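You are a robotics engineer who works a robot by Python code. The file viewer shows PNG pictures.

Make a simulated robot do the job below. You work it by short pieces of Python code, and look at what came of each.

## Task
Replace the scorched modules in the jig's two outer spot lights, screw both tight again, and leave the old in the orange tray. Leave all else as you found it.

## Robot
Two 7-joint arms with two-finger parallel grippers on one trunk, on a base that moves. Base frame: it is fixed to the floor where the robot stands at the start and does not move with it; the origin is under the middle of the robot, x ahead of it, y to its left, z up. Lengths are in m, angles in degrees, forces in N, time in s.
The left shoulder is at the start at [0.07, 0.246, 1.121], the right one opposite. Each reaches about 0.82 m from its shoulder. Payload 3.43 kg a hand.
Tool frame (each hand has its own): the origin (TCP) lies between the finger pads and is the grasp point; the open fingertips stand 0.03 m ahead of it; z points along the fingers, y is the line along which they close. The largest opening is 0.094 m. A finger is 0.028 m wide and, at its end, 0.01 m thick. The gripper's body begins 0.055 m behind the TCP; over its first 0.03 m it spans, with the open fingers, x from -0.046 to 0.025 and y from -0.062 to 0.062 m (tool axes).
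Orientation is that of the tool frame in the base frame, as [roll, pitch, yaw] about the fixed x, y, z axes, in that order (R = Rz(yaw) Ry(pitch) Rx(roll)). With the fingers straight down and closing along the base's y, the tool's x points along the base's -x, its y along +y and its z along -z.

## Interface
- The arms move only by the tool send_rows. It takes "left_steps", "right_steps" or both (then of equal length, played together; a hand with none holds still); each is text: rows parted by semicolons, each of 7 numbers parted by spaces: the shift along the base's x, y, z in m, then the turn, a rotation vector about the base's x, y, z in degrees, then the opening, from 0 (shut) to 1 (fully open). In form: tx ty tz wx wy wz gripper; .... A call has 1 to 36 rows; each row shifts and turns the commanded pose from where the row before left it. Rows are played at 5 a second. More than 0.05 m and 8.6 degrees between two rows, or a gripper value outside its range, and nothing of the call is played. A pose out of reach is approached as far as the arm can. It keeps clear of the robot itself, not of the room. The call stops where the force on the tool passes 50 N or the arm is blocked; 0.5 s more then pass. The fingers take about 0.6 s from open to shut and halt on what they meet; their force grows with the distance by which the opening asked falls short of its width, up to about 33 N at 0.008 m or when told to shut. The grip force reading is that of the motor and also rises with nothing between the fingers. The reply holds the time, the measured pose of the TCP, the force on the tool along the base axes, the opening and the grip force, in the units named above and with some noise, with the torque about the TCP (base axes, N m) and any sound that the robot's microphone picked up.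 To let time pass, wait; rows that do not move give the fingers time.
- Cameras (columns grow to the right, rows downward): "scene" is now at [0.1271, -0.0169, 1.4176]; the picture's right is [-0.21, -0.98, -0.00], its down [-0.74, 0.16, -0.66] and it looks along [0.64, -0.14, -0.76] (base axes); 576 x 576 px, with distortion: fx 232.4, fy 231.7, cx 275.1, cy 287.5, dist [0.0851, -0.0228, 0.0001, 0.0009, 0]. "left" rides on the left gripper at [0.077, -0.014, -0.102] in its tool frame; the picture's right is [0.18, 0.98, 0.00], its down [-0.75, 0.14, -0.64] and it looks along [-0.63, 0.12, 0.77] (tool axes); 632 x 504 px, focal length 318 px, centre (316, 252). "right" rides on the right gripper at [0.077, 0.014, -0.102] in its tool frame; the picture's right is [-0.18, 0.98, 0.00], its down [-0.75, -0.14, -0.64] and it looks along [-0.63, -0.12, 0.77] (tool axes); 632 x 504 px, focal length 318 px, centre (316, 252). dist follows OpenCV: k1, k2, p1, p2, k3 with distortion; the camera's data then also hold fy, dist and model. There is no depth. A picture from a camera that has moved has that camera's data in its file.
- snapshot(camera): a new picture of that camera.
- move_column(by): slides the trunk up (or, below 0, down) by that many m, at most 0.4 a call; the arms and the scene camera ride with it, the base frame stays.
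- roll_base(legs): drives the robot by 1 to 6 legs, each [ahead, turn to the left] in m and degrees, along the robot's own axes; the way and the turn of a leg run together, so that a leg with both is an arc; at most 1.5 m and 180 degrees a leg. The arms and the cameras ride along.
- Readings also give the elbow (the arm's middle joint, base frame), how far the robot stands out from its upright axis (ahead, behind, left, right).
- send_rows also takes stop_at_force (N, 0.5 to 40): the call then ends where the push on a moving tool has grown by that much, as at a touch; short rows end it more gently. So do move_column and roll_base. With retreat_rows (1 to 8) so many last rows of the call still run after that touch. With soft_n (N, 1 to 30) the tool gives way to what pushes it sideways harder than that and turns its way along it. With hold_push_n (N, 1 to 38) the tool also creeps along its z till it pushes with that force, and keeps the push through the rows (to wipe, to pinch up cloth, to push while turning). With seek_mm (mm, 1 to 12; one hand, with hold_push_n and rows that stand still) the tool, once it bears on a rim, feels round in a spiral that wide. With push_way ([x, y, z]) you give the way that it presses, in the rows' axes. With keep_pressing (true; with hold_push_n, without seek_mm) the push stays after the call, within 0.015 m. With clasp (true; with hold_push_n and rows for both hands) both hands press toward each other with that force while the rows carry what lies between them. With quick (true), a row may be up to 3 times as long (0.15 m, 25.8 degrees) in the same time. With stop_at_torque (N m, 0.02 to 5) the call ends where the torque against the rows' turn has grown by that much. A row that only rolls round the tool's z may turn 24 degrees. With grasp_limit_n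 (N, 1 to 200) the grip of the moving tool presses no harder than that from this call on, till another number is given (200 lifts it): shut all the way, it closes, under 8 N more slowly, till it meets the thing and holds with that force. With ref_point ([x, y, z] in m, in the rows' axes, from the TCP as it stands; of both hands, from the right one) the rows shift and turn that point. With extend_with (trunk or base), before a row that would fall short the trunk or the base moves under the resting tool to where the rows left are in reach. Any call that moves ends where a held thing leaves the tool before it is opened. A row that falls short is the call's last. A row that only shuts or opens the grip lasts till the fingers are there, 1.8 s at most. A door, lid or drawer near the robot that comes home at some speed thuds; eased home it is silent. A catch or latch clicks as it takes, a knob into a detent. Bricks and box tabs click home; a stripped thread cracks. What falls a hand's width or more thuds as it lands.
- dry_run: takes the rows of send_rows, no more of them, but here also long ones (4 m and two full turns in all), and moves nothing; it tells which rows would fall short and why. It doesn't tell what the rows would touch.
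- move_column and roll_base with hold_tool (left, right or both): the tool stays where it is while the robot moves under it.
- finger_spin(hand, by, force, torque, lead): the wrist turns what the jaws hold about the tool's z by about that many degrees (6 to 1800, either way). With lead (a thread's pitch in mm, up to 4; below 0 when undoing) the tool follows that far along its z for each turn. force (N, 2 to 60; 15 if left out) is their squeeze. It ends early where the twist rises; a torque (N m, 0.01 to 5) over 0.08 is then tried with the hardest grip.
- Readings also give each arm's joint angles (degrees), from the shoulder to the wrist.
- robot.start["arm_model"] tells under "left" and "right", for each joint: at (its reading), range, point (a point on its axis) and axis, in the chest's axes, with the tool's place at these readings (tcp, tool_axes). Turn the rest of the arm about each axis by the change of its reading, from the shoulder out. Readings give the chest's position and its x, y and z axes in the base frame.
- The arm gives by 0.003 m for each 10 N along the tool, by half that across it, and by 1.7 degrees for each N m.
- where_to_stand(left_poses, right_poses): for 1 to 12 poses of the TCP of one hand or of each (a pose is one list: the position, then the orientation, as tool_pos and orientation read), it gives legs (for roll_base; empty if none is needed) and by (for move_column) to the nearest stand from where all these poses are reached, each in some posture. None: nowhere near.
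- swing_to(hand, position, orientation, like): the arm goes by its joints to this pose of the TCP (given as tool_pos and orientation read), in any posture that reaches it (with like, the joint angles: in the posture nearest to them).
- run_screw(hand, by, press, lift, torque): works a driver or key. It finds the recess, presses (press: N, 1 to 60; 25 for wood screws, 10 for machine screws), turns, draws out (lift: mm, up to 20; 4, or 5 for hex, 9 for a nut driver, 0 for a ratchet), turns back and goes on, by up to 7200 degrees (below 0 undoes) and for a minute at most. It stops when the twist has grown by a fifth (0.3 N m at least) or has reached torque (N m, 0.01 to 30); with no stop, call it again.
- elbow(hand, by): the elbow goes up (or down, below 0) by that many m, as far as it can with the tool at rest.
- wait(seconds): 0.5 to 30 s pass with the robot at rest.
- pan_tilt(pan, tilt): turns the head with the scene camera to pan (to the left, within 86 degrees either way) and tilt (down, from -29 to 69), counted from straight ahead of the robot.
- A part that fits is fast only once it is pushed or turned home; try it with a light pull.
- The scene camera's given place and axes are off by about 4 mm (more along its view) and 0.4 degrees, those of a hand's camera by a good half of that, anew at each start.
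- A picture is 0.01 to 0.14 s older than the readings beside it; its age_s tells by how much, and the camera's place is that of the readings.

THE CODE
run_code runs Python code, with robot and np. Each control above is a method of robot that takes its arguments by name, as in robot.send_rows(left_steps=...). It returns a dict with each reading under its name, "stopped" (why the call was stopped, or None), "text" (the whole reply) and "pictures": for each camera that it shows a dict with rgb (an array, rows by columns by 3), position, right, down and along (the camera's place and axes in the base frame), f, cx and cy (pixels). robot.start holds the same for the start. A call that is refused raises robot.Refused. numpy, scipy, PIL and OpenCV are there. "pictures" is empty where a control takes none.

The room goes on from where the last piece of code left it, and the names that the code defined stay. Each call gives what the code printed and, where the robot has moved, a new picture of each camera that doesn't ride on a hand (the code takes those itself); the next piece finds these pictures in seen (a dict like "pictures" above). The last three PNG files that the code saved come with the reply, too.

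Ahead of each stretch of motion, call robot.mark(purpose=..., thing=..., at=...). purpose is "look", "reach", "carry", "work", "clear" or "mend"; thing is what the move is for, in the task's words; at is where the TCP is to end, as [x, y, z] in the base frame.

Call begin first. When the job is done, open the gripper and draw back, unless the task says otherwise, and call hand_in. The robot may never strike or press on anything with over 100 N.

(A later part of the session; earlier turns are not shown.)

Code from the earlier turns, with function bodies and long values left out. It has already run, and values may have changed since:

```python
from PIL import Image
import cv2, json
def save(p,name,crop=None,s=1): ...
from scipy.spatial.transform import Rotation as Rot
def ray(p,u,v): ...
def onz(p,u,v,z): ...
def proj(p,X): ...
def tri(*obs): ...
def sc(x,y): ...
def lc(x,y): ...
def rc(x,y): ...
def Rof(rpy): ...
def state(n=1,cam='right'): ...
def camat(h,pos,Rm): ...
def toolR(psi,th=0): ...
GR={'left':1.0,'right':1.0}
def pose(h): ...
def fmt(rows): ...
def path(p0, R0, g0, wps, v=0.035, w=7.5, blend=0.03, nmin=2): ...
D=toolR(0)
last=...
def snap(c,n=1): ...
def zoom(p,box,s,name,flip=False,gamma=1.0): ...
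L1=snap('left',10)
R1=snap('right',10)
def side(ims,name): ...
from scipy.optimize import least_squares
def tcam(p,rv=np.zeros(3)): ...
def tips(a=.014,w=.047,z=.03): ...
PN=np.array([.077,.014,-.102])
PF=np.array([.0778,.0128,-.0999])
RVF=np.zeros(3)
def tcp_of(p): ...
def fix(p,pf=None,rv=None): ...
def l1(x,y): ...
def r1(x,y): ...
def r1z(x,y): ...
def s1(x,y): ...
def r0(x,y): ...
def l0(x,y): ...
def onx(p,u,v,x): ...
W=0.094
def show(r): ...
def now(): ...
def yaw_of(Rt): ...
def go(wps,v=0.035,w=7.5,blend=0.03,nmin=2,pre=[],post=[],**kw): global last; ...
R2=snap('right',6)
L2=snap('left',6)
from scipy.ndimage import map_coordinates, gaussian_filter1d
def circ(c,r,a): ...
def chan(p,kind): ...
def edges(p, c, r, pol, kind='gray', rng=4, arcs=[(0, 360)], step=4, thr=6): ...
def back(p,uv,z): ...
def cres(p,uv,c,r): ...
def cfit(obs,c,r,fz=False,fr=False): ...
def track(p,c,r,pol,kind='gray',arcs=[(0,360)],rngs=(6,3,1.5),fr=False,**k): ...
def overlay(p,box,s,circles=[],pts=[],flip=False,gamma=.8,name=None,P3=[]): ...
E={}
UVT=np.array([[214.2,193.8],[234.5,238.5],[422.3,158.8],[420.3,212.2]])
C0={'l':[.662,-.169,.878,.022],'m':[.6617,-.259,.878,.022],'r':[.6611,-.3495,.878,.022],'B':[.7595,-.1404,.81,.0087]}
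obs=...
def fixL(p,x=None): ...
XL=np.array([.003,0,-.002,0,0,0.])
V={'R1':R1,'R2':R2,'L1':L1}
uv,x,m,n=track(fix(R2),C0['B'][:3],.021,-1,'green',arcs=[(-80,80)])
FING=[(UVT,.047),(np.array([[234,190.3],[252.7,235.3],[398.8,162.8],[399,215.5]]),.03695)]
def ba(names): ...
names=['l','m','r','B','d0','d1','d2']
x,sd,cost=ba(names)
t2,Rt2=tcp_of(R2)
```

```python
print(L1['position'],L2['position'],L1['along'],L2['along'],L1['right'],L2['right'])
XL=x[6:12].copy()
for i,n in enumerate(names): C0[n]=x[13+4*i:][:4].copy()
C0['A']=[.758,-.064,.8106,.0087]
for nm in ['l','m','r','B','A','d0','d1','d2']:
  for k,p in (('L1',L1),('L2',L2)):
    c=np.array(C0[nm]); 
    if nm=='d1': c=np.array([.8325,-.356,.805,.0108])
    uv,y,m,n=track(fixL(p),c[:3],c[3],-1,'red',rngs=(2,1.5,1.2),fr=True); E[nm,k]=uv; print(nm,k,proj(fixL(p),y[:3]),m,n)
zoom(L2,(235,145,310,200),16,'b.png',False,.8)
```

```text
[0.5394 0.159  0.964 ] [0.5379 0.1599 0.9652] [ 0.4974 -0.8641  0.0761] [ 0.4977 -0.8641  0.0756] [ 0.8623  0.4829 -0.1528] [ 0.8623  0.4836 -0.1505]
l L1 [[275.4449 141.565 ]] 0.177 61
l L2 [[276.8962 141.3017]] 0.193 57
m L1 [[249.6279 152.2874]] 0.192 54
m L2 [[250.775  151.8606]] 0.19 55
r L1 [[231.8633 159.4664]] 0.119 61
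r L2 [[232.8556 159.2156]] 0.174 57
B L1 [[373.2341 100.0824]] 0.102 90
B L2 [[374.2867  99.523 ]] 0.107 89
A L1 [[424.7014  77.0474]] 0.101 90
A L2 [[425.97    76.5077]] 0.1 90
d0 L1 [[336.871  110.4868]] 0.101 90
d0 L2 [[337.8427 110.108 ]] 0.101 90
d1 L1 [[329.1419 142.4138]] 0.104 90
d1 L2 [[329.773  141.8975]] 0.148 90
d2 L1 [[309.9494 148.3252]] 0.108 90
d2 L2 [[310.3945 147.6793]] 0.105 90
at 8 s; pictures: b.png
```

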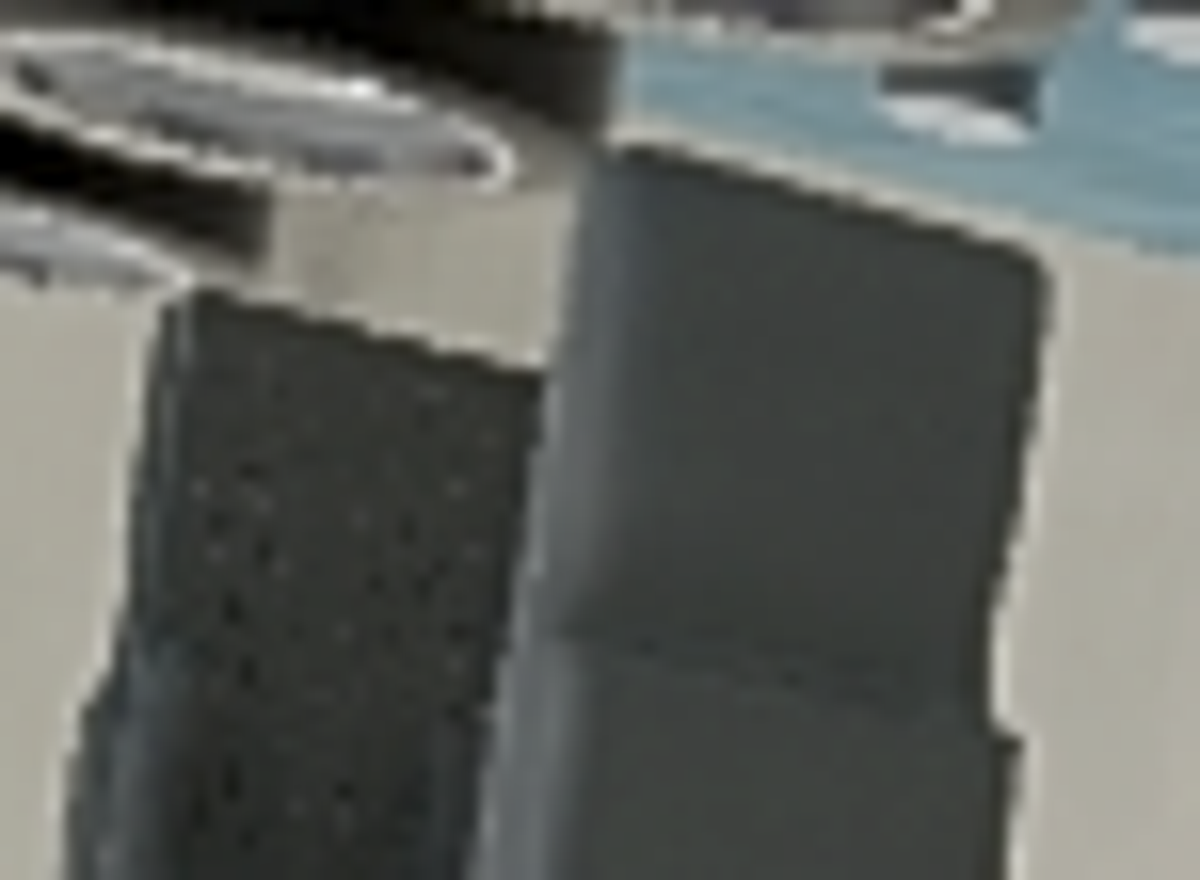

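```python
V={'R1':R1,'R2':R2,'L1':L1,'L2':L2}
SDV={'R1':(.0007,.0015),'L1':(.0007,.0015)}
FL=[('L2','R2',.03695,[0,2],np.array([[247.0,162.7],[271.4,154.4]]))]
GAP=0.0; AW=.0136
def ba(names):
    ks=list(V); nb=14+4*len(names)
    x0=np.r_[PF,RVF,XL,AW,GAP,np.concatenate([C0[n] for n in names]),np.zeros(6*len(ks))]
    def cams_(x): return {k:fixL(fixL(p,x[6:12]) if k[0]=='L' else fix(p,x[:3],x[3:6]),x[nb+6*i:][:6]) for i,(k,p) in enumerate(V.items())}
    def F(x):
        cams=cams_(x); out=[]
        for (n,k),uv in E.items():
            if n in names and k in cams:
                c=x[14+4*names.index(n):][:4]; e=cres(cams[k],uv,c[:3],c[3]); out.append(np.sign(e)*np.sqrt(np.log1p((e/.3)**2))*np.sqrt(8/90))
        for uv,w in FING: out.append((proj(tcam(x[:3],x[3:6]),tips(x[12],w+x[13]))-uv).ravel()/.4)
        for kl,kr,w,idx,uv in FL:
            t,Rt=tcp_of(V[kr]); out.append((proj(cams[kl],t+x[nb+6*ks.index(kr):][:3]+tips(x[12],w+x[13])[idx]@Rt.T)-uv).ravel()/.4)
        out+= [(x[:3]-PN)/.002,x[3:6]/.004,x[6:9]/.003,x[9:12]/.004,[(x[12]-.014)/.0003,x[13]/.001]]
        for i,k in enumerate(ks):
            a,b=SDV.get(k,(.0002,.0005)); out+=[x[nb+6*i:][:3]/a,x[nb+6*i+3:][:3]/b]
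        return np.concatenate(out)
    f=least_squares(F,x0,x_scale=.001,max_nfev=15); sd=np.sqrt(np.diag(np.linalg.inv(f.jac.T@f.jac))); x=f.x
    print('cost',f.cost,'\nPF',x[:3],sd[:3],'rv',x[3:6],sd[3:6],'\nXL',x[6:12],'a,gap',x[12:14],sd[12:14])
    for i,n in enumerate(names): print(n,x[14+4*i:][:4],sd[14+4*i:][:4])
    for i,k in enumerate(ks): print(k,x[nb+6*i:][:6])
    return x
def proj(p,X):
    X=np.atleast_2d(X)-np.array(p['position'])
    z=X@p['along']; a=X@p['right']/z; b=X@p['down']/z
    if 'dist' in p:
        k1,k2,p1,p2,_=p['dist']; r2=a*a+b*b; s=1+k1*r2+k2*r2*r2
        a,b=a*s+2*p1*a*b+p2*(r2+2*a*a),b*s+p1*(r2+2*b*b)+2*p2*a*b
    return np.stack([p['cx']+p['f']*a,p['cy']+p.get('fy',p['f'])*b],1)
names=['l','m','r','B','d0','d2']
xb=ba(names)
```

```text
cost 38.9413493142614 
PF [ 0.0794  0.0129 -0.1015] [0.0005 0.0003 0.0006] rv [ 0.0023 -0.0033 -0.0048] [0.0017 0.0024 0.0014] 
XL [ 0.0001  0.0021  0.0004 -0.0013  0.0028  0.0027] a,gap [0.0138 0.0007] [0.0001 0.0002]
l [ 0.6607 -0.1688  0.8807  0.0218] [0.0003 0.0002 0.0004 0.0001]
m [ 0.6607 -0.2587  0.8806  0.0219] [0.0003 0.0003 0.0004 0.0001]
r [ 0.6606 -0.349   0.8805  0.022 ] [0.0004 0.0005 0.0005 0.0001]
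B [ 0.7576 -0.1401  0.813   0.0087] [0.0006 0.0004 0.0007 0.0001]
d0 [ 0.7558 -0.2144  0.8075  0.0108] [0.0006 0.0004 0.0006 0.0001]
d2 [ 0.8309 -0.43    0.8075  0.0108] [0.0009 0.0008 0.0009 0.0001]
R1 [ 0.0003  0.0002  0.0003  0.0005 -0.0003  0.0008]
R2 [-0.     -0.     -0.      0.0001 -0.     -0.0001]
L1 [0.0003 0.0004 0.0002 0.0008 0.0003 0.0007]
L2 [-0.     -0.     -0.     -0.0001  0.     -0.    ]
at 8 s; pictures: none, as the robot has not moved
```

```python
def adopt(x,names):
    global PF,RVF,XL,AW,GAP
    PF,RVF,XL,AW,GAP=x[:3].copy(),x[3:6].copy(),x[6:12].copy(),x[12],x[13]
    for i,n in enumerate(names): C0[n]=x[14+4*i:][:4].copy()
adopt(xb,names)
LL=np.array([0.6607,-0.1688]); LR=np.array([0.6607,-0.3488])
robot.mark(purpose='reach',thing='cap of the left spot light',at=[*LL,0.868])
go([([*LL,0.915],D,None),([*LL,0.868],D,None)],v=0.018)
R3=snap('right',6);L3=snap('left',6)
for nm in 'lm':
    uv,y,m,n=track(fix(R3),C0[nm][:3],C0[nm][3],-1); print(nm,y,m,n); E[nm,'R3']=uv
save(R3,'r.png',(0,0,632,360),2)
overlay(fixL(L3),(220,40,340,200),7,circles=[np.r_[LL,.878,.03],np.r_[LL,.835,.03],np.r_[LL,.809,.032]],flip=True,name='l.png',gamma=.6)
```

```text
t 9.1 stop None | pos [0.6593, -0.1724, 0.8682] [180.0, -0.1, -179.7] F [-0.1, 0.6, 0.2] M [-0.03, -0.04, 0.0] open 0.0739 grip 0.0 j [144.2, -11.7, 6.4, 113.2, 20.1, -35.1, 11.1]
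   > right joints allow a turn about the tool's z of: [20.0, -250.0]
   true [ 0.6597 -0.1694  0.8681] yaw 0.24 z [-0.0028  0.0003 -1.    ] rows 5
l [ 0.6597 -0.1693  0.8807  0.0218] 0.101 90
m [ 0.66   -0.2595  0.8806  0.022 ] 0.101 73
at 9 s; pictures: scene, r.png, l.png
```

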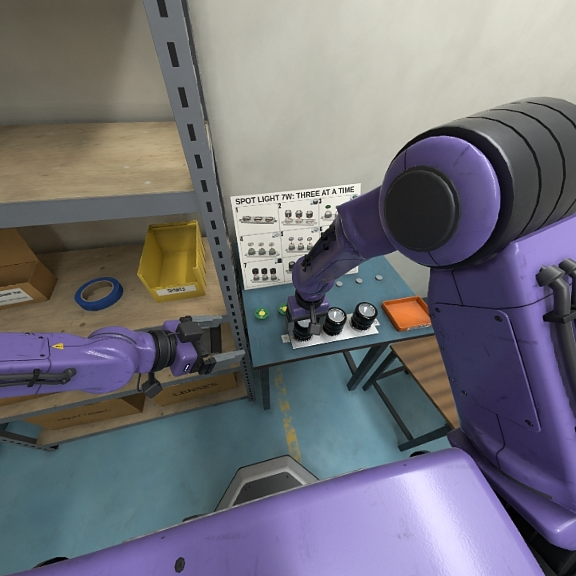

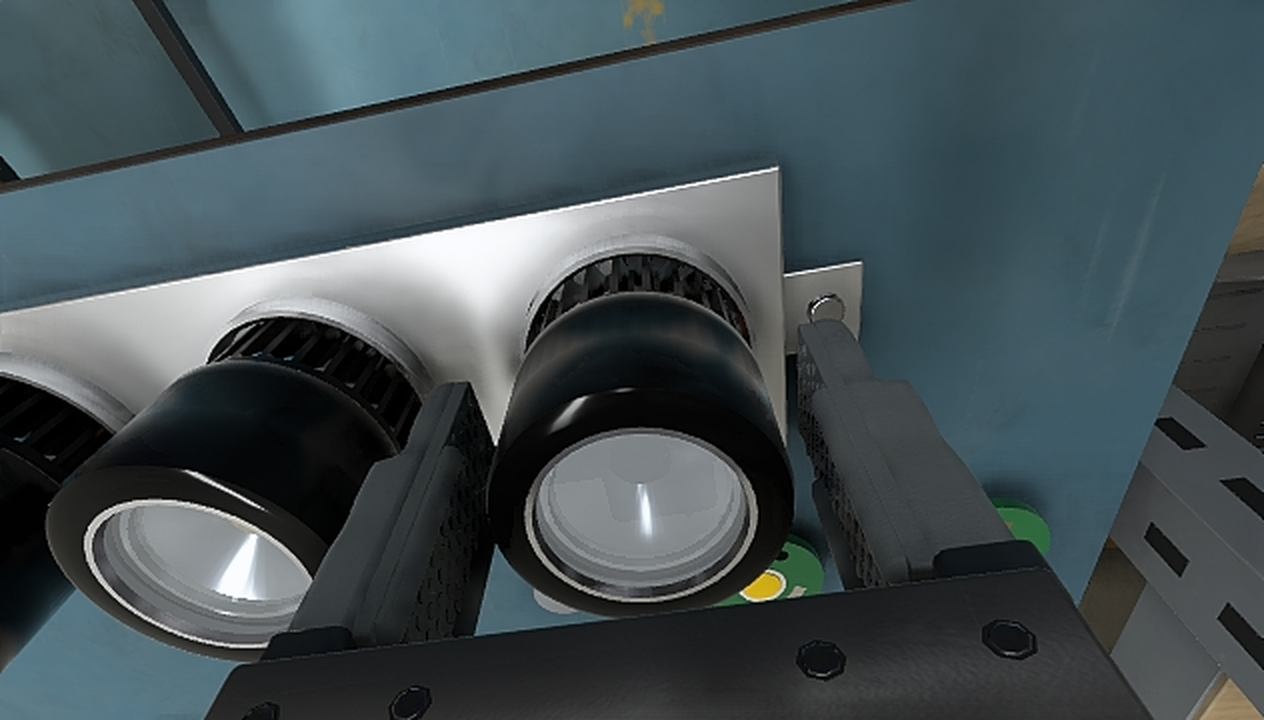

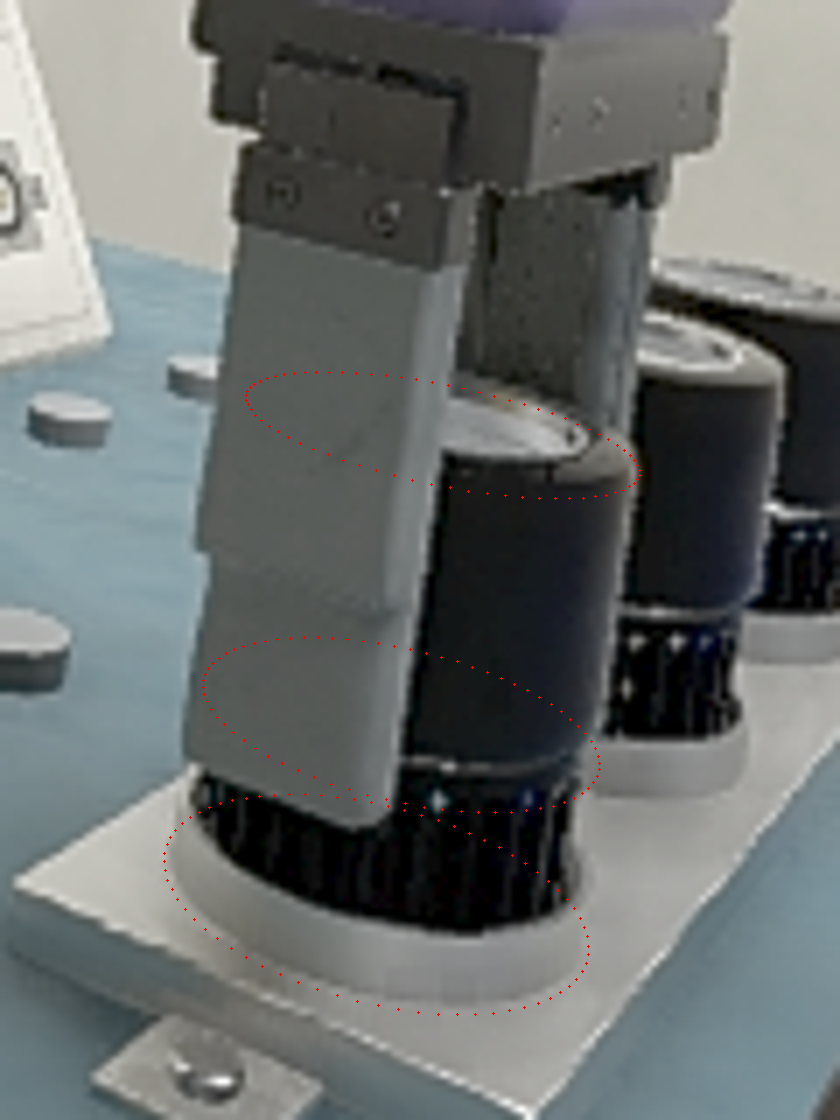

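```python
def rows_(rows,**kw):
    global last
    last=robot.send_rows(right_steps=fmt(rows),**kw); GR['right']=rows[-1][6]
    show(last); t,Rt=now(); print('   true',t,'yaw %.2f'%yaw_of(Rt),'z',Rt[:,2]); return last
robot.mark(purpose='reach',thing='cap of the left spot light',at=[*LL,0.873])
rows_([[0,0,.005,0,0,0,.068/W],[0,0,0,0,0,0,0],[0,0,0,0,0,0,0]])
R4=snap('right',4)
for nm in 'lm':
    uv,y,m,n=track(fix(R4),C0[nm][:3],C0[nm][3],-1); print(nm,y,m,n); E[nm,'R4']=uv
```

```text
t 10.1 stop None | pos [0.6594, -0.1718, 0.8738] [180.0, -0.2, -179.7] F [0.6, -0.3, -1.2] M [0.04, 0.0, 0.02] open 0.0586 grip 32.8 j [145.0, -11.6, 6.5, 113.4, 20.3, -36.0, 11.4]
   > right_mean force: [-0.06, -0.25, -1.3]
   > right joints allow a turn about the tool's z of: [20.0, -260.0]
   true [ 0.6595 -0.1695  0.8737] yaw 0.34 z [-0.0032 -0.0015 -1.    ]
l [ 0.6633 -0.1698  0.8807  0.0228] 0.098 90
m [ 0.6602 -0.2604  0.8806  0.0221] 0.104 90
at 10 s; pictures: scene
```

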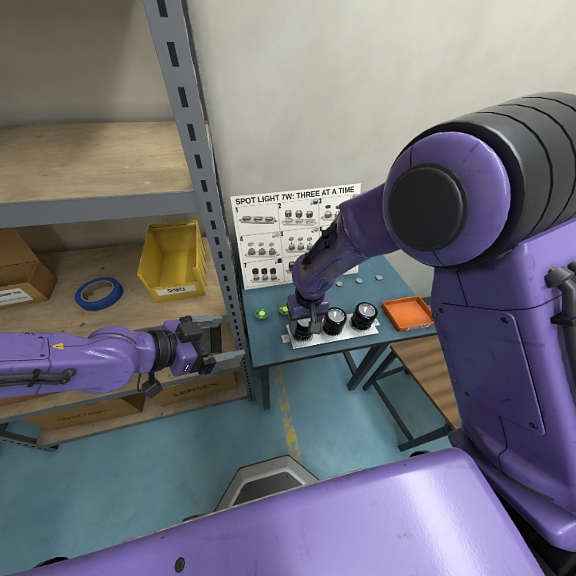

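```python
print(cfit([(fix(R4),E['l','R4'])],C0['l'][:3],.0218,fr=True),cfit([(fix(R3),E['l','R3'])],C0['l'][:3],.0218,fr=True))
L4=snap('left',4)
side([zoom(L3,(220,40,340,200),5,None,True,.6),zoom(L4,(220,40,340,200),5,None,True,.6)],'l.png')
```

```text
(array([ 0.6595, -0.1692,  0.8851,  0.0218]), 0.098, 90) (array([ 0.6597, -0.1693,  0.8808,  0.0218]), 0.101, 90)
at 10 s; pictures: l.png
```

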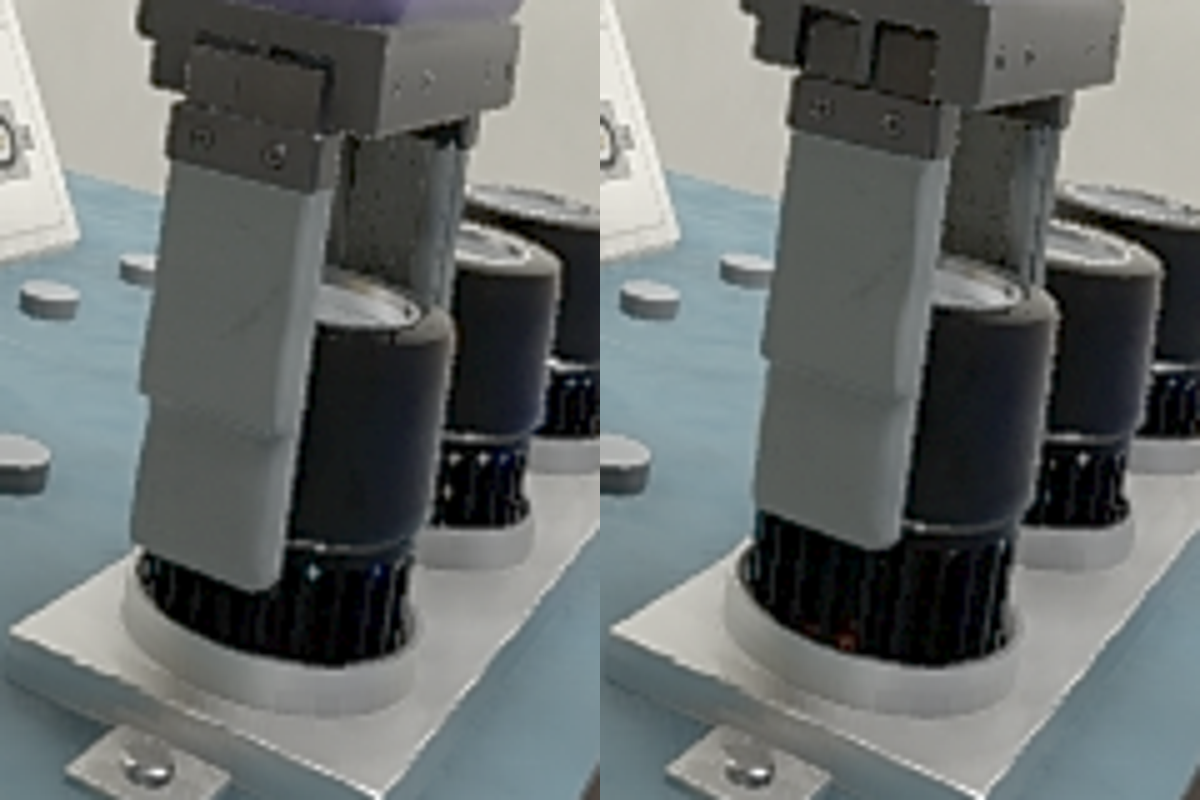

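```python
robot.mark(purpose='mend',thing='left spot light, back down into the jig',at=[*LL,0.8685])
rows_([[0,0,-.003,0,0,0,0],[0,0,-.002,0,0,0,0],[0,0,0,0,0,0,0],[0,0,0,0,0,0,0]])
def rim(nm,z=None,n=3):
    p=snap('right',n); c=C0[nm].copy()
    if z: c[2]=z
    q=fix(p); x=np.r_[c[:3],.0218]
    for g in (8,3,1.5):
        uv=edges(q,x[:3],x[3],-1,'gray',g); x,m,k=cfit([(q,uv)],x[:3],.0218,fr=True)
    t,Rt=tcp_of(p); print('   rim',x[:3],m,k,'in tool',Rt.T@(x[:3]-t)); return p,x,uv
rim('l')
robot.mark(purpose='work',thing='cap of the left spot light',at=[*LL,0.8685])
rows_([[0,0,0,0,0,1.5,0],[0,0,0,0,0,1.5,0]])
```

```text
t 10.9 stop None | pos [0.6603, -0.1712, 0.8692] [-179.9, -0.1, -179.7] F [-0.4, 0.3, 2.8] M [0.0, 0.03, -0.03] open 0.0586 grip 32.6 j [144.3, -11.7, 6.4, 113.1, 20.1, -35.3, 11.2]
   > right_mean force: [0.06, 0.22, 0.58]
   > right joints allow a turn about the tool's z of: [20.0, -250.0]
   true [ 0.6605 -0.1683  0.8693] yaw 0.29 z [-0.0029  0.     -1.    ]
   rim [ 0.6605 -0.1681  0.8807] 0.098 90 in tool [ 0.      0.0002 -0.0114]
t 11.7 stop None | pos [0.66, -0.1711, 0.8692] [-180.0, -0.1, -177.3] F [-1.3, -0.7, 2.4] M [-0.04, 0.02, -0.27] open 0.0586 grip 32.8 j [144.2, -11.2, 6.7, 113.1, 19.1, -35.3, 9.6]
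   > right joints allow a turn about the tool's z of: [20.0, -250.0]
   true [ 0.6592 -0.1687  0.8704] yaw 2.57 z [-0.0019  0.0004 -1.    ]
at 12 s; pictures: scene
```

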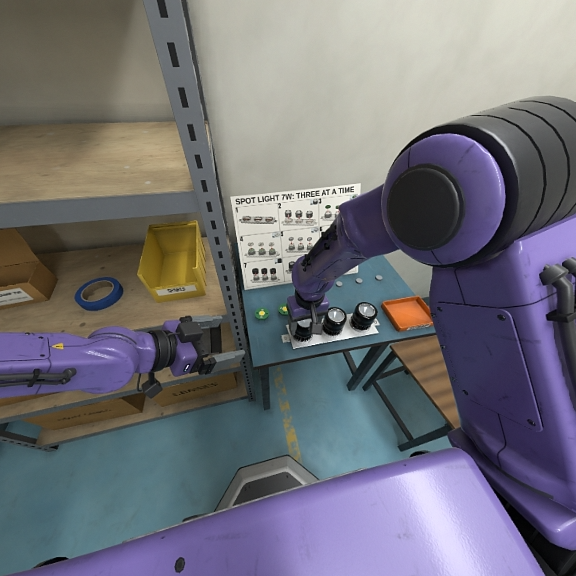

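```python
rows_([[0,0,0,0,0,2,0],[0,0,0,0,0,2,0]])
if abs(last['right_moment'][2])<1.2:
    rows_([[0,0,0,0,0,4,0],[0,0,0.0001,0,0,4,0]])
p,x,uv=rim('l')
```

```text
t 12.5 stop None | pos [0.6599, -0.1711, 0.8692] [179.9, -0.1, -173.3] F [-0.2, 2.0, 2.9] M [-0.04, 0.0, -0.3] open 0.0586 grip 32.8 j [144.2, -10.4, 7.0, 113.3, 17.4, -35.0, 6.8]
   > right joints allow a turn about the tool's z of: [30.0, -250.0]
   true [ 0.6588 -0.1692  0.8689] yaw 6.54 z [-0.0031 -0.0013 -1.    ]
t 13.2 stop None | pos [0.6599, -0.1713, 0.8693] [-180.0, 0.0, -165.1] F [0.4, 2.0, 2.8] M [0.02, 0.03, -0.25] open 0.0586 grip 32.9 j [144.0, -8.7, 7.8, 113.3, 13.9, -34.8, 1.1]
   > right joints allow a turn about the tool's z of: [30.0, -240.0]
   true [ 0.6595 -0.1691  0.8692] yaw 14.85 z [-0.0018  0.0005 -1.    ]
   rim [ 0.6594 -0.1689  0.8807] 0.105 90 in tool [ 0.0001  0.0003 -0.0115]
at 13 s; pictures: scene
```

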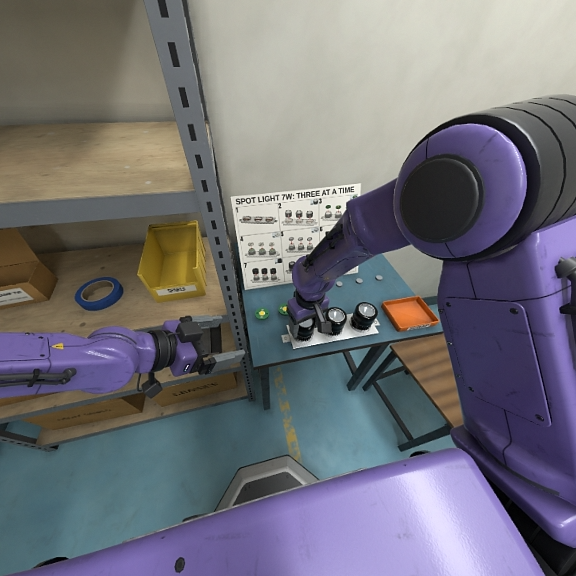

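```python
def spinrows(deg,pitch,g,step=22):
    n=int(np.ceil(abs(deg)/step+1)); wt=np.ones(n); wt[0]=wt[-1]=.5; wt*=deg/wt.sum()
    return [[0,0,a/360*pitch,0,0,a,g] for a in wt]
def still(n,g): return [[0,0,0,0,0,0,g] for _ in range(n)]
rw=spinrows(165,.002,0)
print(robot.dry_run(right_steps=fmt(rw))['text'])
rows_(rw+still(2,0))
R5,x,uv=rim('l',.8817); L5=snap('left',4)
save(R5,'r.png',(0,0,632,360),2)
side([zoom(L3,(220,40,340,200),5,None,True,.6),zoom(L5,(220,40,340,200),5,None,True,.6)],'l.png')
```

```text
every row is in reach
t 15.5 stop None | pos [0.6598, -0.1704, 0.8692] [179.8, -0.3, 0.5] F [-0.8, 0.6, 0.3] M [0.03, 0.04, -0.06] open 0.0586 grip 33.2 j [133.2, 24.9, 28.9, 113.5, -45.2, -52.5, -112.7]
   > right_mean force: [-1.0, 0.31, 0.53]
   > right joints allow a turn about the tool's z of: [200.0, -80.0]
   true [ 0.6612 -0.1711  0.8697] yaw -179.72 z [ 0.0077 -0.0035 -1.    ]
   rim [ 0.658  -0.1711  0.8784] 0.334 75 in tool [-0.0032 -0.0001 -0.0087]
at 16 s; pictures: scene, r.png, l.png
```

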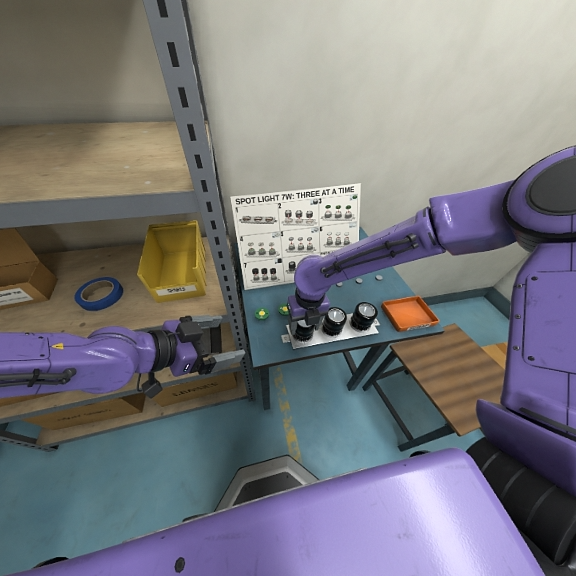

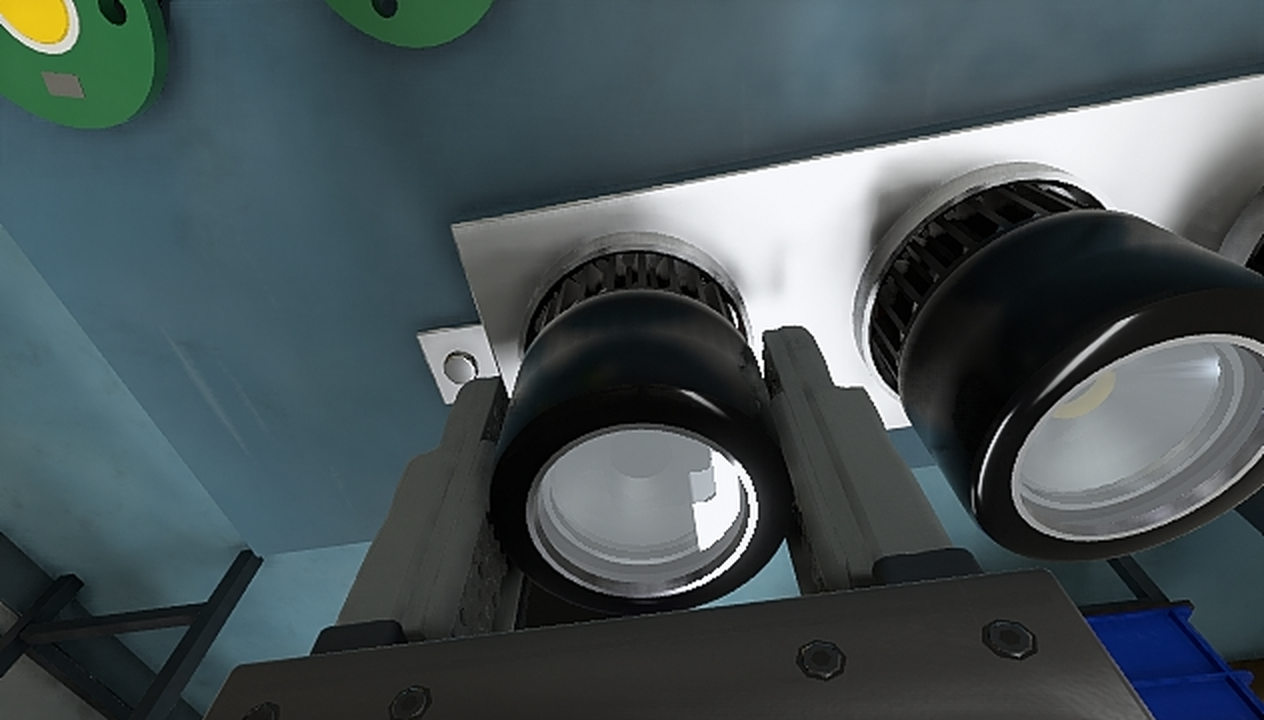

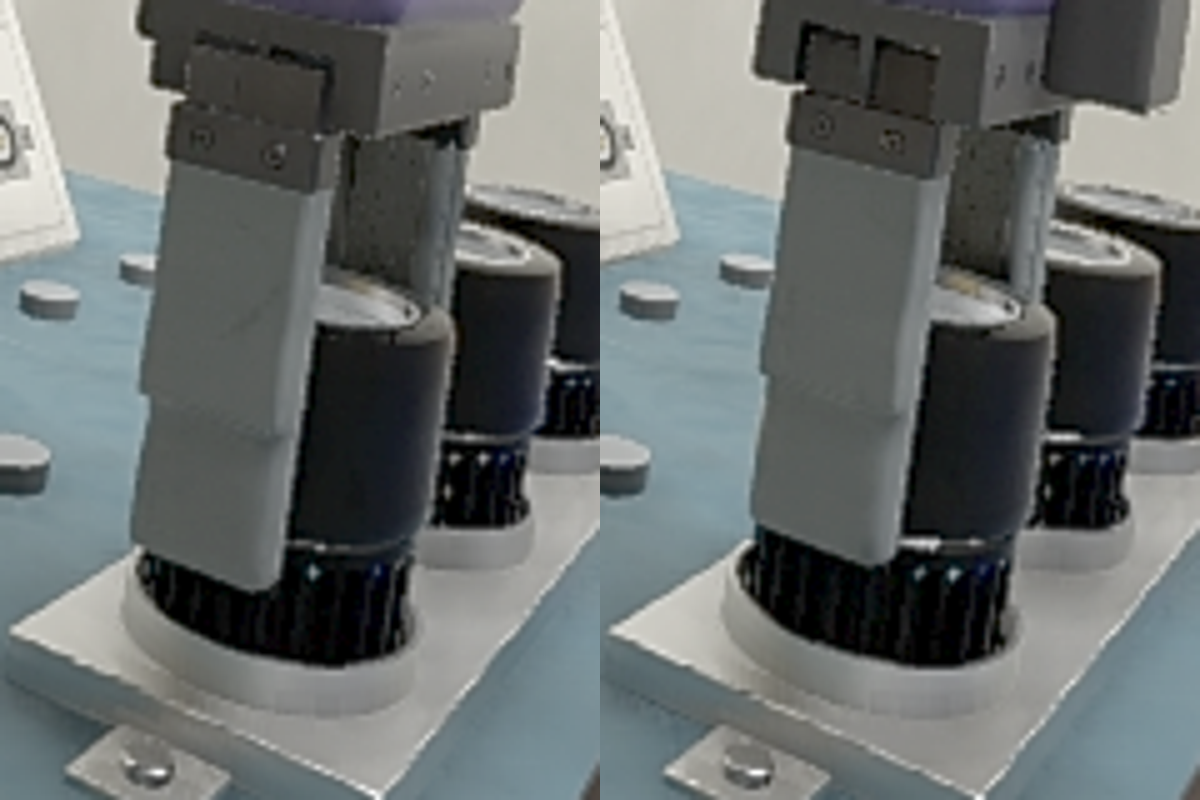

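```python
def rimfit(p,c,r=.0218,rngs=(5,3,1.5),pol=-1,kind='gray',arcs=[(0,360)]):
    q=fix(p); x=np.r_[c[:3],r]
    for g in rngs:
        uv=edges(q,x[:3],r,pol,kind,g,arcs); x,m,k=cfit([(q,uv)],x[:3],r,fr=True)
    return x,m,k,uv
def rim2(p,zt=-.0115):
    t,Rt=tcp_of(p); x,m,k,uv=rimfit(p,t+Rt@[0,0,zt]); s=np.sign(C0['m'][1]-t[1])
    y,m2,k2,uv2=rimfit(p,np.r_[x[0],x[1]+s*.09,.8806])
    print('   rim in tool',Rt.T@(x[:3]-t),m,k,'| minus middle',x[:3]-y[:3],m2,k2); return x,y
rim2(R3,-.0127);rim2(R5)
go_=0.069/W
robot.mark(purpose='work',thing='cap of the left spot light',at=[*LL,0.871])
rows_(still(1,go_)+spinrows(-180,0,go_)+still(1,go_))
rim2(snap('right',3))
rows_(still(2,0)+spinrows(220,.0015,0)+[[0,0,.0012,0,0,0,0]]+still(3,0))
R6=snap('right',3);rim2(R6); L6=snap('left',4)
save(R6,'r.png',(0,0,632,360),2)
side([zoom(L3,(220,40,340,200),5,None,True,.6),zoom(L6,(220,40,340,200),5,None,True,.6)],'l.png')
```

```text
rim in tool [ 0.      0.0002 -0.0127] 0.105 90 | minus middle [ 0.0004  0.0893 -0.0005] 0.099 73
   rim in tool [-0.0001  0.0003 -0.0114] 0.123 90 | minus middle [0.0003 0.0896 0.0013] 0.1 71
t 18.4 stop None | pos [0.6607, -0.1702, 0.8706] [179.9, -0.2, -179.8] F [0.0, -0.2, 0.0] M [0.0, 0.0, -0.02] open 0.0685 grip 0.0 j [144.4, -11.4, 6.5, 113.1, 19.9, -35.5, 11.5]
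   > right joints allow a turn about the tool's z of: [20.0, -250.0]
   true [ 0.6604 -0.1689  0.8706] yaw 0.18 z [-0.0045  0.001  -1.    ]
   rim in tool [ 0.0005 -0.0009 -0.0116] 0.105 90 | minus middle [0.0005 0.089  0.0002] 0.115 88
t 22.2 stop None | pos [0.66, -0.1714, 0.8716] [179.7, -0.1, 40.1] F [0.4, 0.3, -1.2] M [0.0, 0.02, 0.02] open 0.0585 grip 32.7 j [128.5, 31.7, 35.4, 113.7, -51.3, -60.2, -145.7]
   > right_mean force: [-0.31, -0.12, -1.82]
   > right joints allow a turn about the tool's z of: [240.0, -40.0]
   true [ 0.6599 -0.1705  0.8722] yaw -140.05 z [ 0.0066 -0.0018 -1.    ]
Traceback (most recent call last):
  File "code13", line 34, in cfit
    f=least_squares(F,x0[free],x_scale=.001,loss='cauchy',f_scale=.3); x=x0.copy();x[free]=f.x
  File "code13", line 33, in F
    x=x0.copy();x[free]=y; return np.concatenate([cres(p,uv,x[:3],x[3]) for p,uv in obs])
                                                  ~~~~^^^^^^^^^^^^^^^^^
  File "code13", line 28, in cres
    X=back(p,uv,c[2]); a=np.arctan2(X[:,1]-c[1],X[:,0]-c[0]); q=proj(p,circ(c,r,a)); tq=proj(p,circ(c,r,a+.01))-q
  File "code13", line 25, in back
    d=np.outer((uv[:,0]-p['cx'])/p['f'],p['right'])+np.outer((uv[:,1]-p['cy'])/p['f'],p['down'])+p['along']
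                ~~^^^^^
IndexError: too many indices for array: array is 1-dimensional, but 2 were indexed
at 22 s; pictures: scene
```

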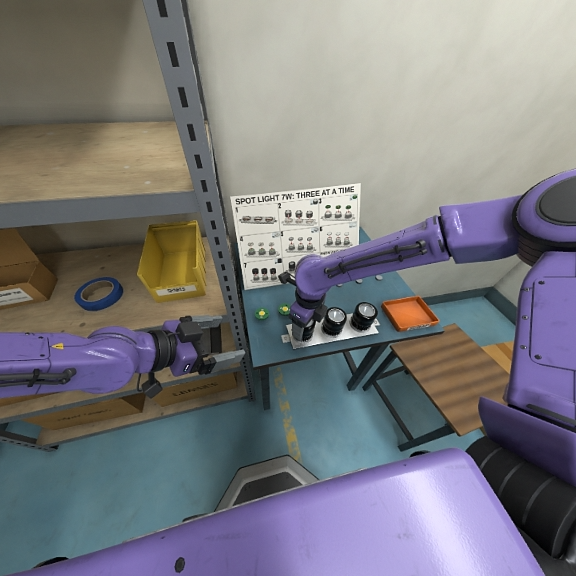

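```python
L6=snap('left',4)
robot.mark(purpose='work',thing='cap of the left spot light',at=[*LL,0.873])
rows_([[0,0,-.0009,0,0,0,0]]+still(1,0)+still(1,go_)+spinrows(-220,0,go_)+still(1,go_))
try: rim2(snap('right',3))
except Exception as e: print(e)
L6b=snap('left',4)
rows_(still(2,0)+spinrows(220,.0015,0)+[[0,0,.0012,0,0,0,0]]+still(3,0))
R7=snap('right',3); L7=snap('left',4)
save(R7,'r.png',(0,0,632,360),2)
side([zoom(q,(230,40,325,170),5,None,True,.6) for q in (L3,L6b,L7)],'l.png')
```

```text
t 25.7 stop None | pos [0.6596, -0.17, 0.8705] [-179.9, 0.0, 180.0] F [0.0, -0.8, -0.3] M [0.01, 0.0, 0.01] open 0.0686 grip 0.0 j [144.6, -11.3, 6.6, 113.3, 19.6, -35.4, 11.9]
   > right joints allow a turn about the tool's z of: [20.0, -260.0]
   true [ 0.6595 -0.1683  0.871 ] yaw 0.03 z [-0.0026 -0.0005 -1.    ]
   rim in tool [ 0.0005 -0.0005 -0.0117] 0.102 90 | minus middle [0.0003 0.0894 0.0012] 0.113 85
t 29.5 stop None | pos [0.6593, -0.1707, 0.8733] [-180.0, -0.3, 40.5] F [0.0, -0.8, -0.7] M [0.0, 0.04, -0.01] open 0.0581 grip 33.1 j [128.4, 32.4, 35.8, 113.7, -51.2, -60.5, -146.3]
   > right_mean force: [-0.67, -0.12, -1.11]
   > right joints allow a turn about the tool's z of: [240.0, -40.0]
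   true [ 0.6607 -0.1702  0.8728] yaw -139.63 z [ 0.0067  0.0053 -1.    ]
at 30 s; pictures: scene, r.png, l.png
```

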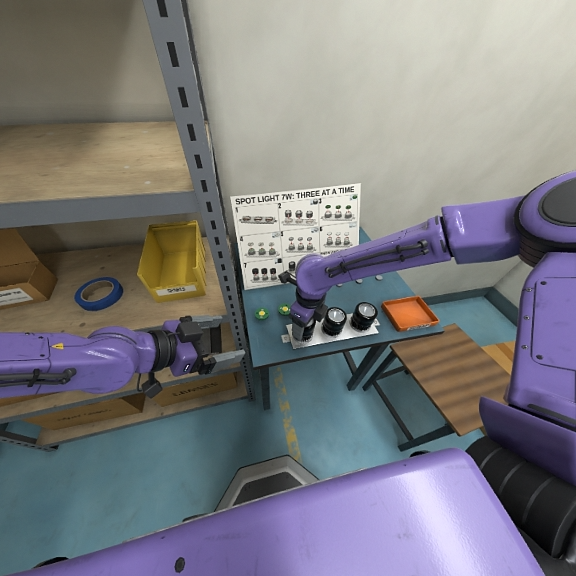

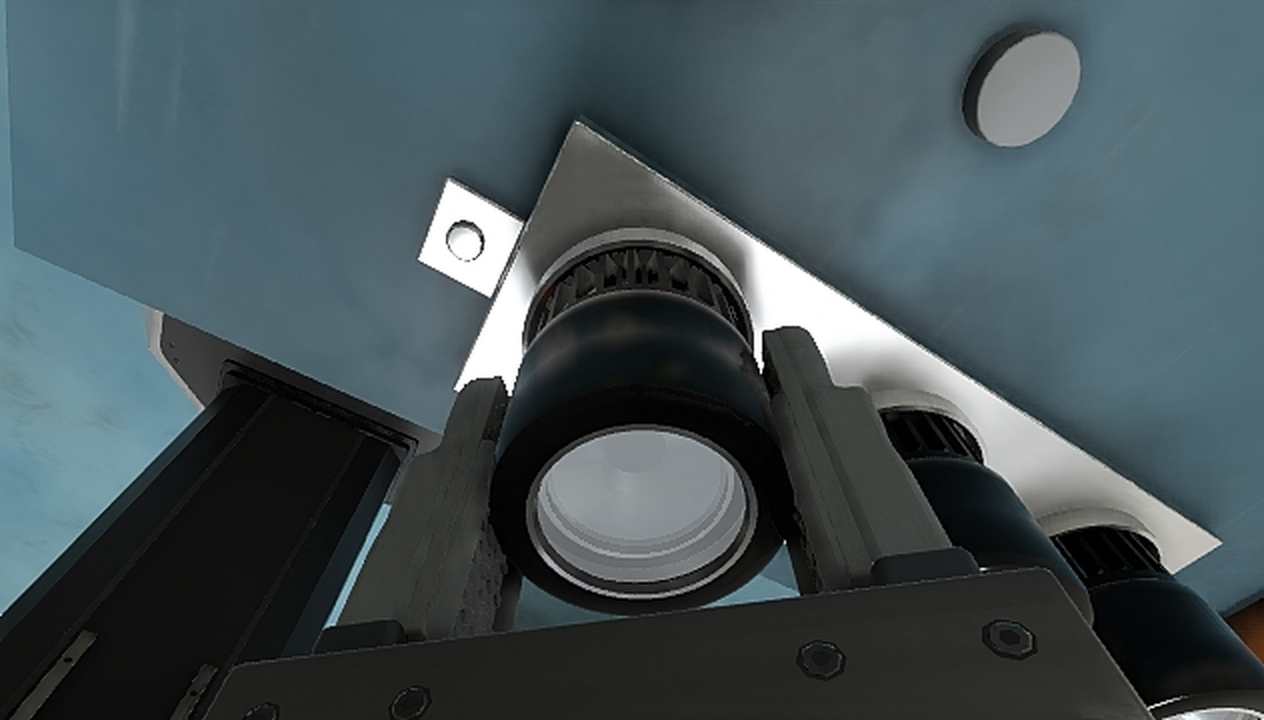

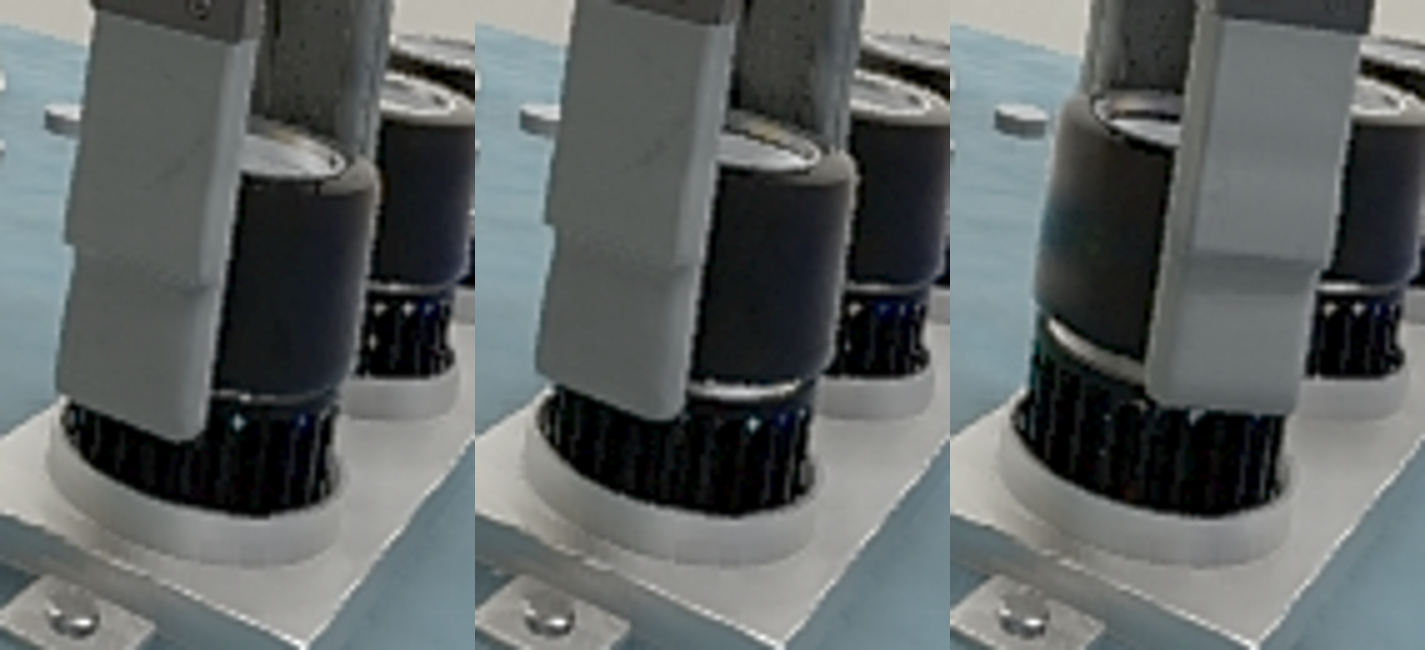

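```python
robot.mark(purpose='work',thing='cap of the left spot light',at=[*LL,0.874])
rows_([[0,0,-.0012,0,0,0,0]]+still(1,0)+still(1,go_)+spinrows(-220,0,go_)+still(1,go_)+still(2,0)+spinrows(220,.0015,0)+[[0,0,.0012,0,0,0,0]]+still(3,0))
R8=snap('right',3); L8=snap('left',4)
save(R8,'r.png',(0,0,632,360),2)
side([zoom(q,(230,40,325,170),5,None,True,.6) for q in (L6b,L7,L8)],'l.png')
```

```text
t 36.7 stop None | pos [0.6616, -0.1701, 0.8733] [180.0, -0.4, 40.3] F [-0.5, 1.0, -1.9] M [0.05, 0.06, -0.02] open 0.0575 grip 31.9 j [128.6, 32.4, 35.9, 113.7, -51.0, -60.7, -146.2]
   > right_mean force: [-0.41, -0.39, -1.48]
   > right joints allow a turn about the tool's z of: [250.0, -40.0]
   true [ 0.6599 -0.1693  0.8739] yaw -139.69 z [ 0.0048  0.0067 -1.    ]
at 37 s; pictures: scene, r.png, l.png
```

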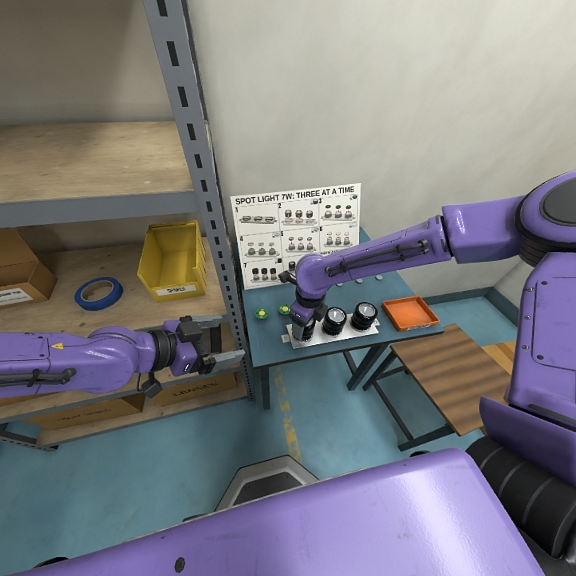

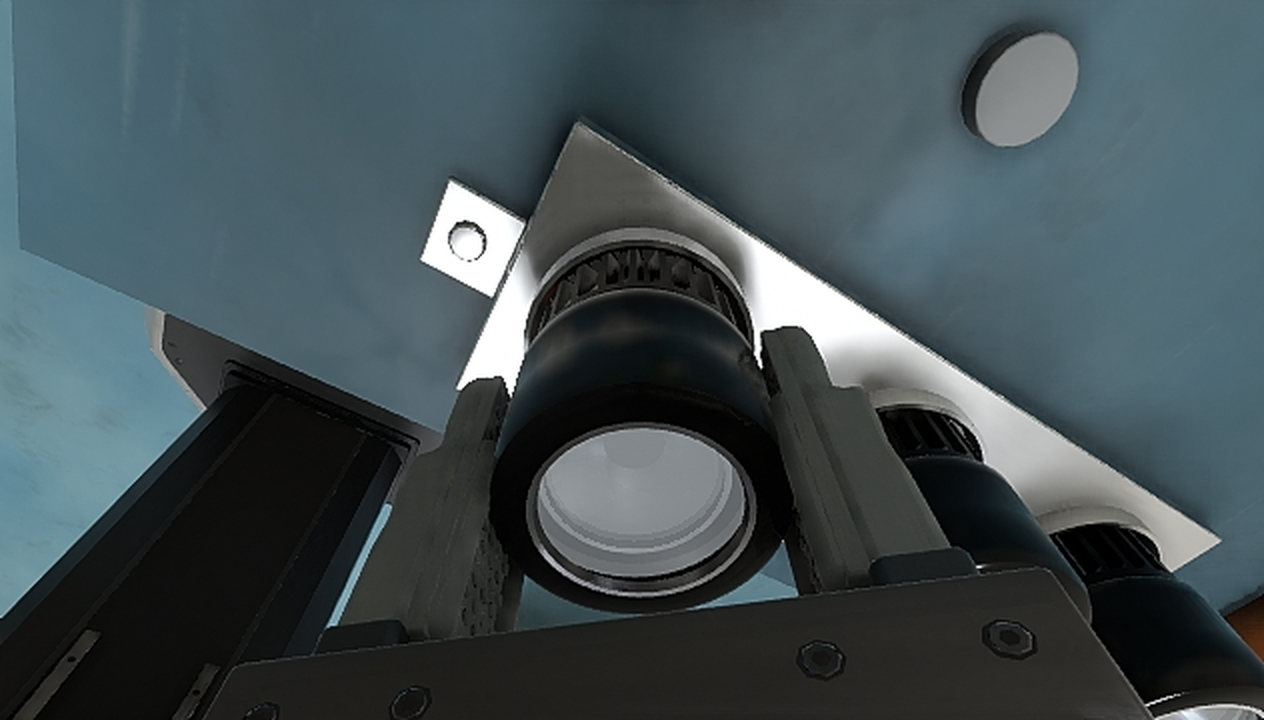

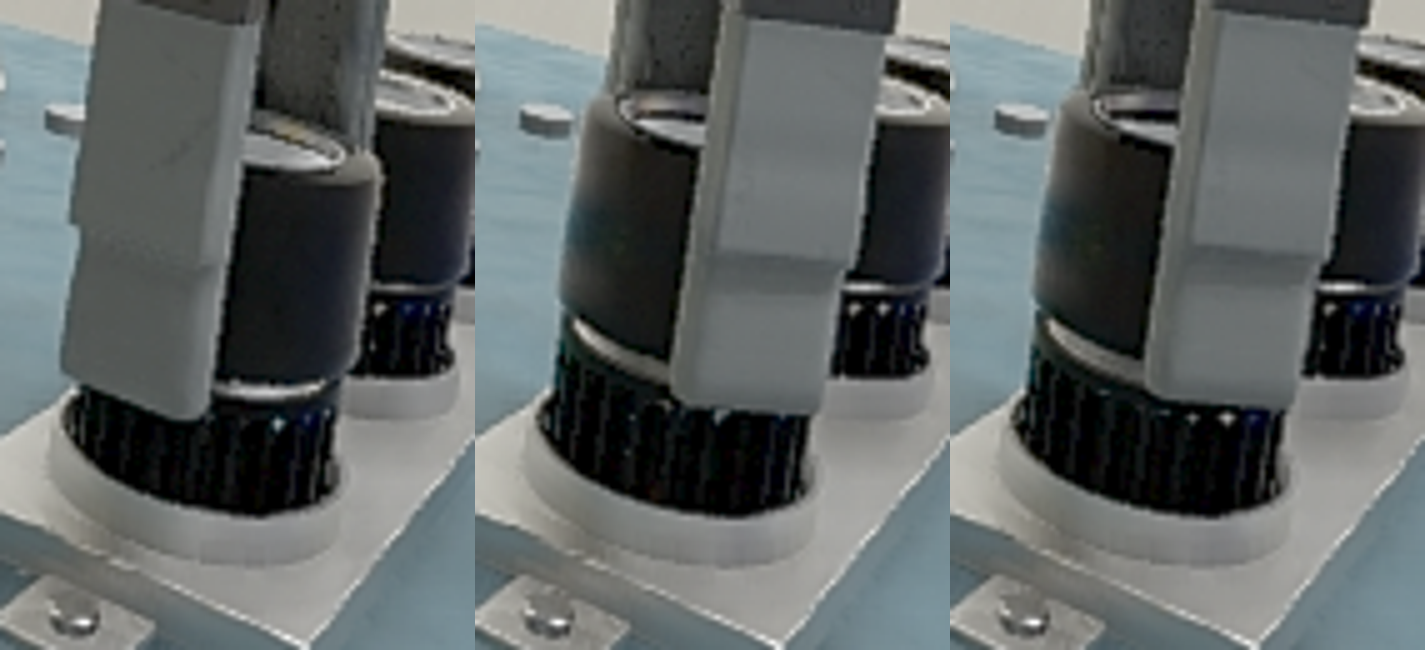

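```python
robot.mark(purpose='work',thing='cap of the left spot light',at=[*LL,0.875])
rows_([[0,0,-.001,0,0,0,0]]+still(1,0)+still(1,go_)+spinrows(-220,0,go_)+still(1,go_)+still(2,0)+spinrows(220,.0015,0)+[[0,0,.0012,0,0,0,0]]+still(3,0))
R9=snap('right',3); L9=snap('left',4)
save(R9,'r.png',(0,0,632,360),2)
side([zoom(q,(230,40,325,170),5,None,True,.6) for q in (L6b,L8,L9)],'l.png')
```

```text
t 44.1 stop None | pos [0.6602, -0.1715, 0.8742] [179.8, -0.1, 40.3] F [-0.7, -0.4, -2.0] M [0.01, 0.02, -0.02] open 0.0584 grip 32.4 j [128.0, 33.0, 36.6, 113.7, -51.6, -61.7, -145.4]
   > right_mean force: [-0.15, 0.22, -1.68]
   > right joints allow a turn about the tool's z of: [250.0, -40.0]
   true [ 0.6601 -0.1717  0.8747] yaw -139.83 z [ 0.0053 -0.0011 -1.    ]
at 44 s; pictures: scene, r.png, l.png
```

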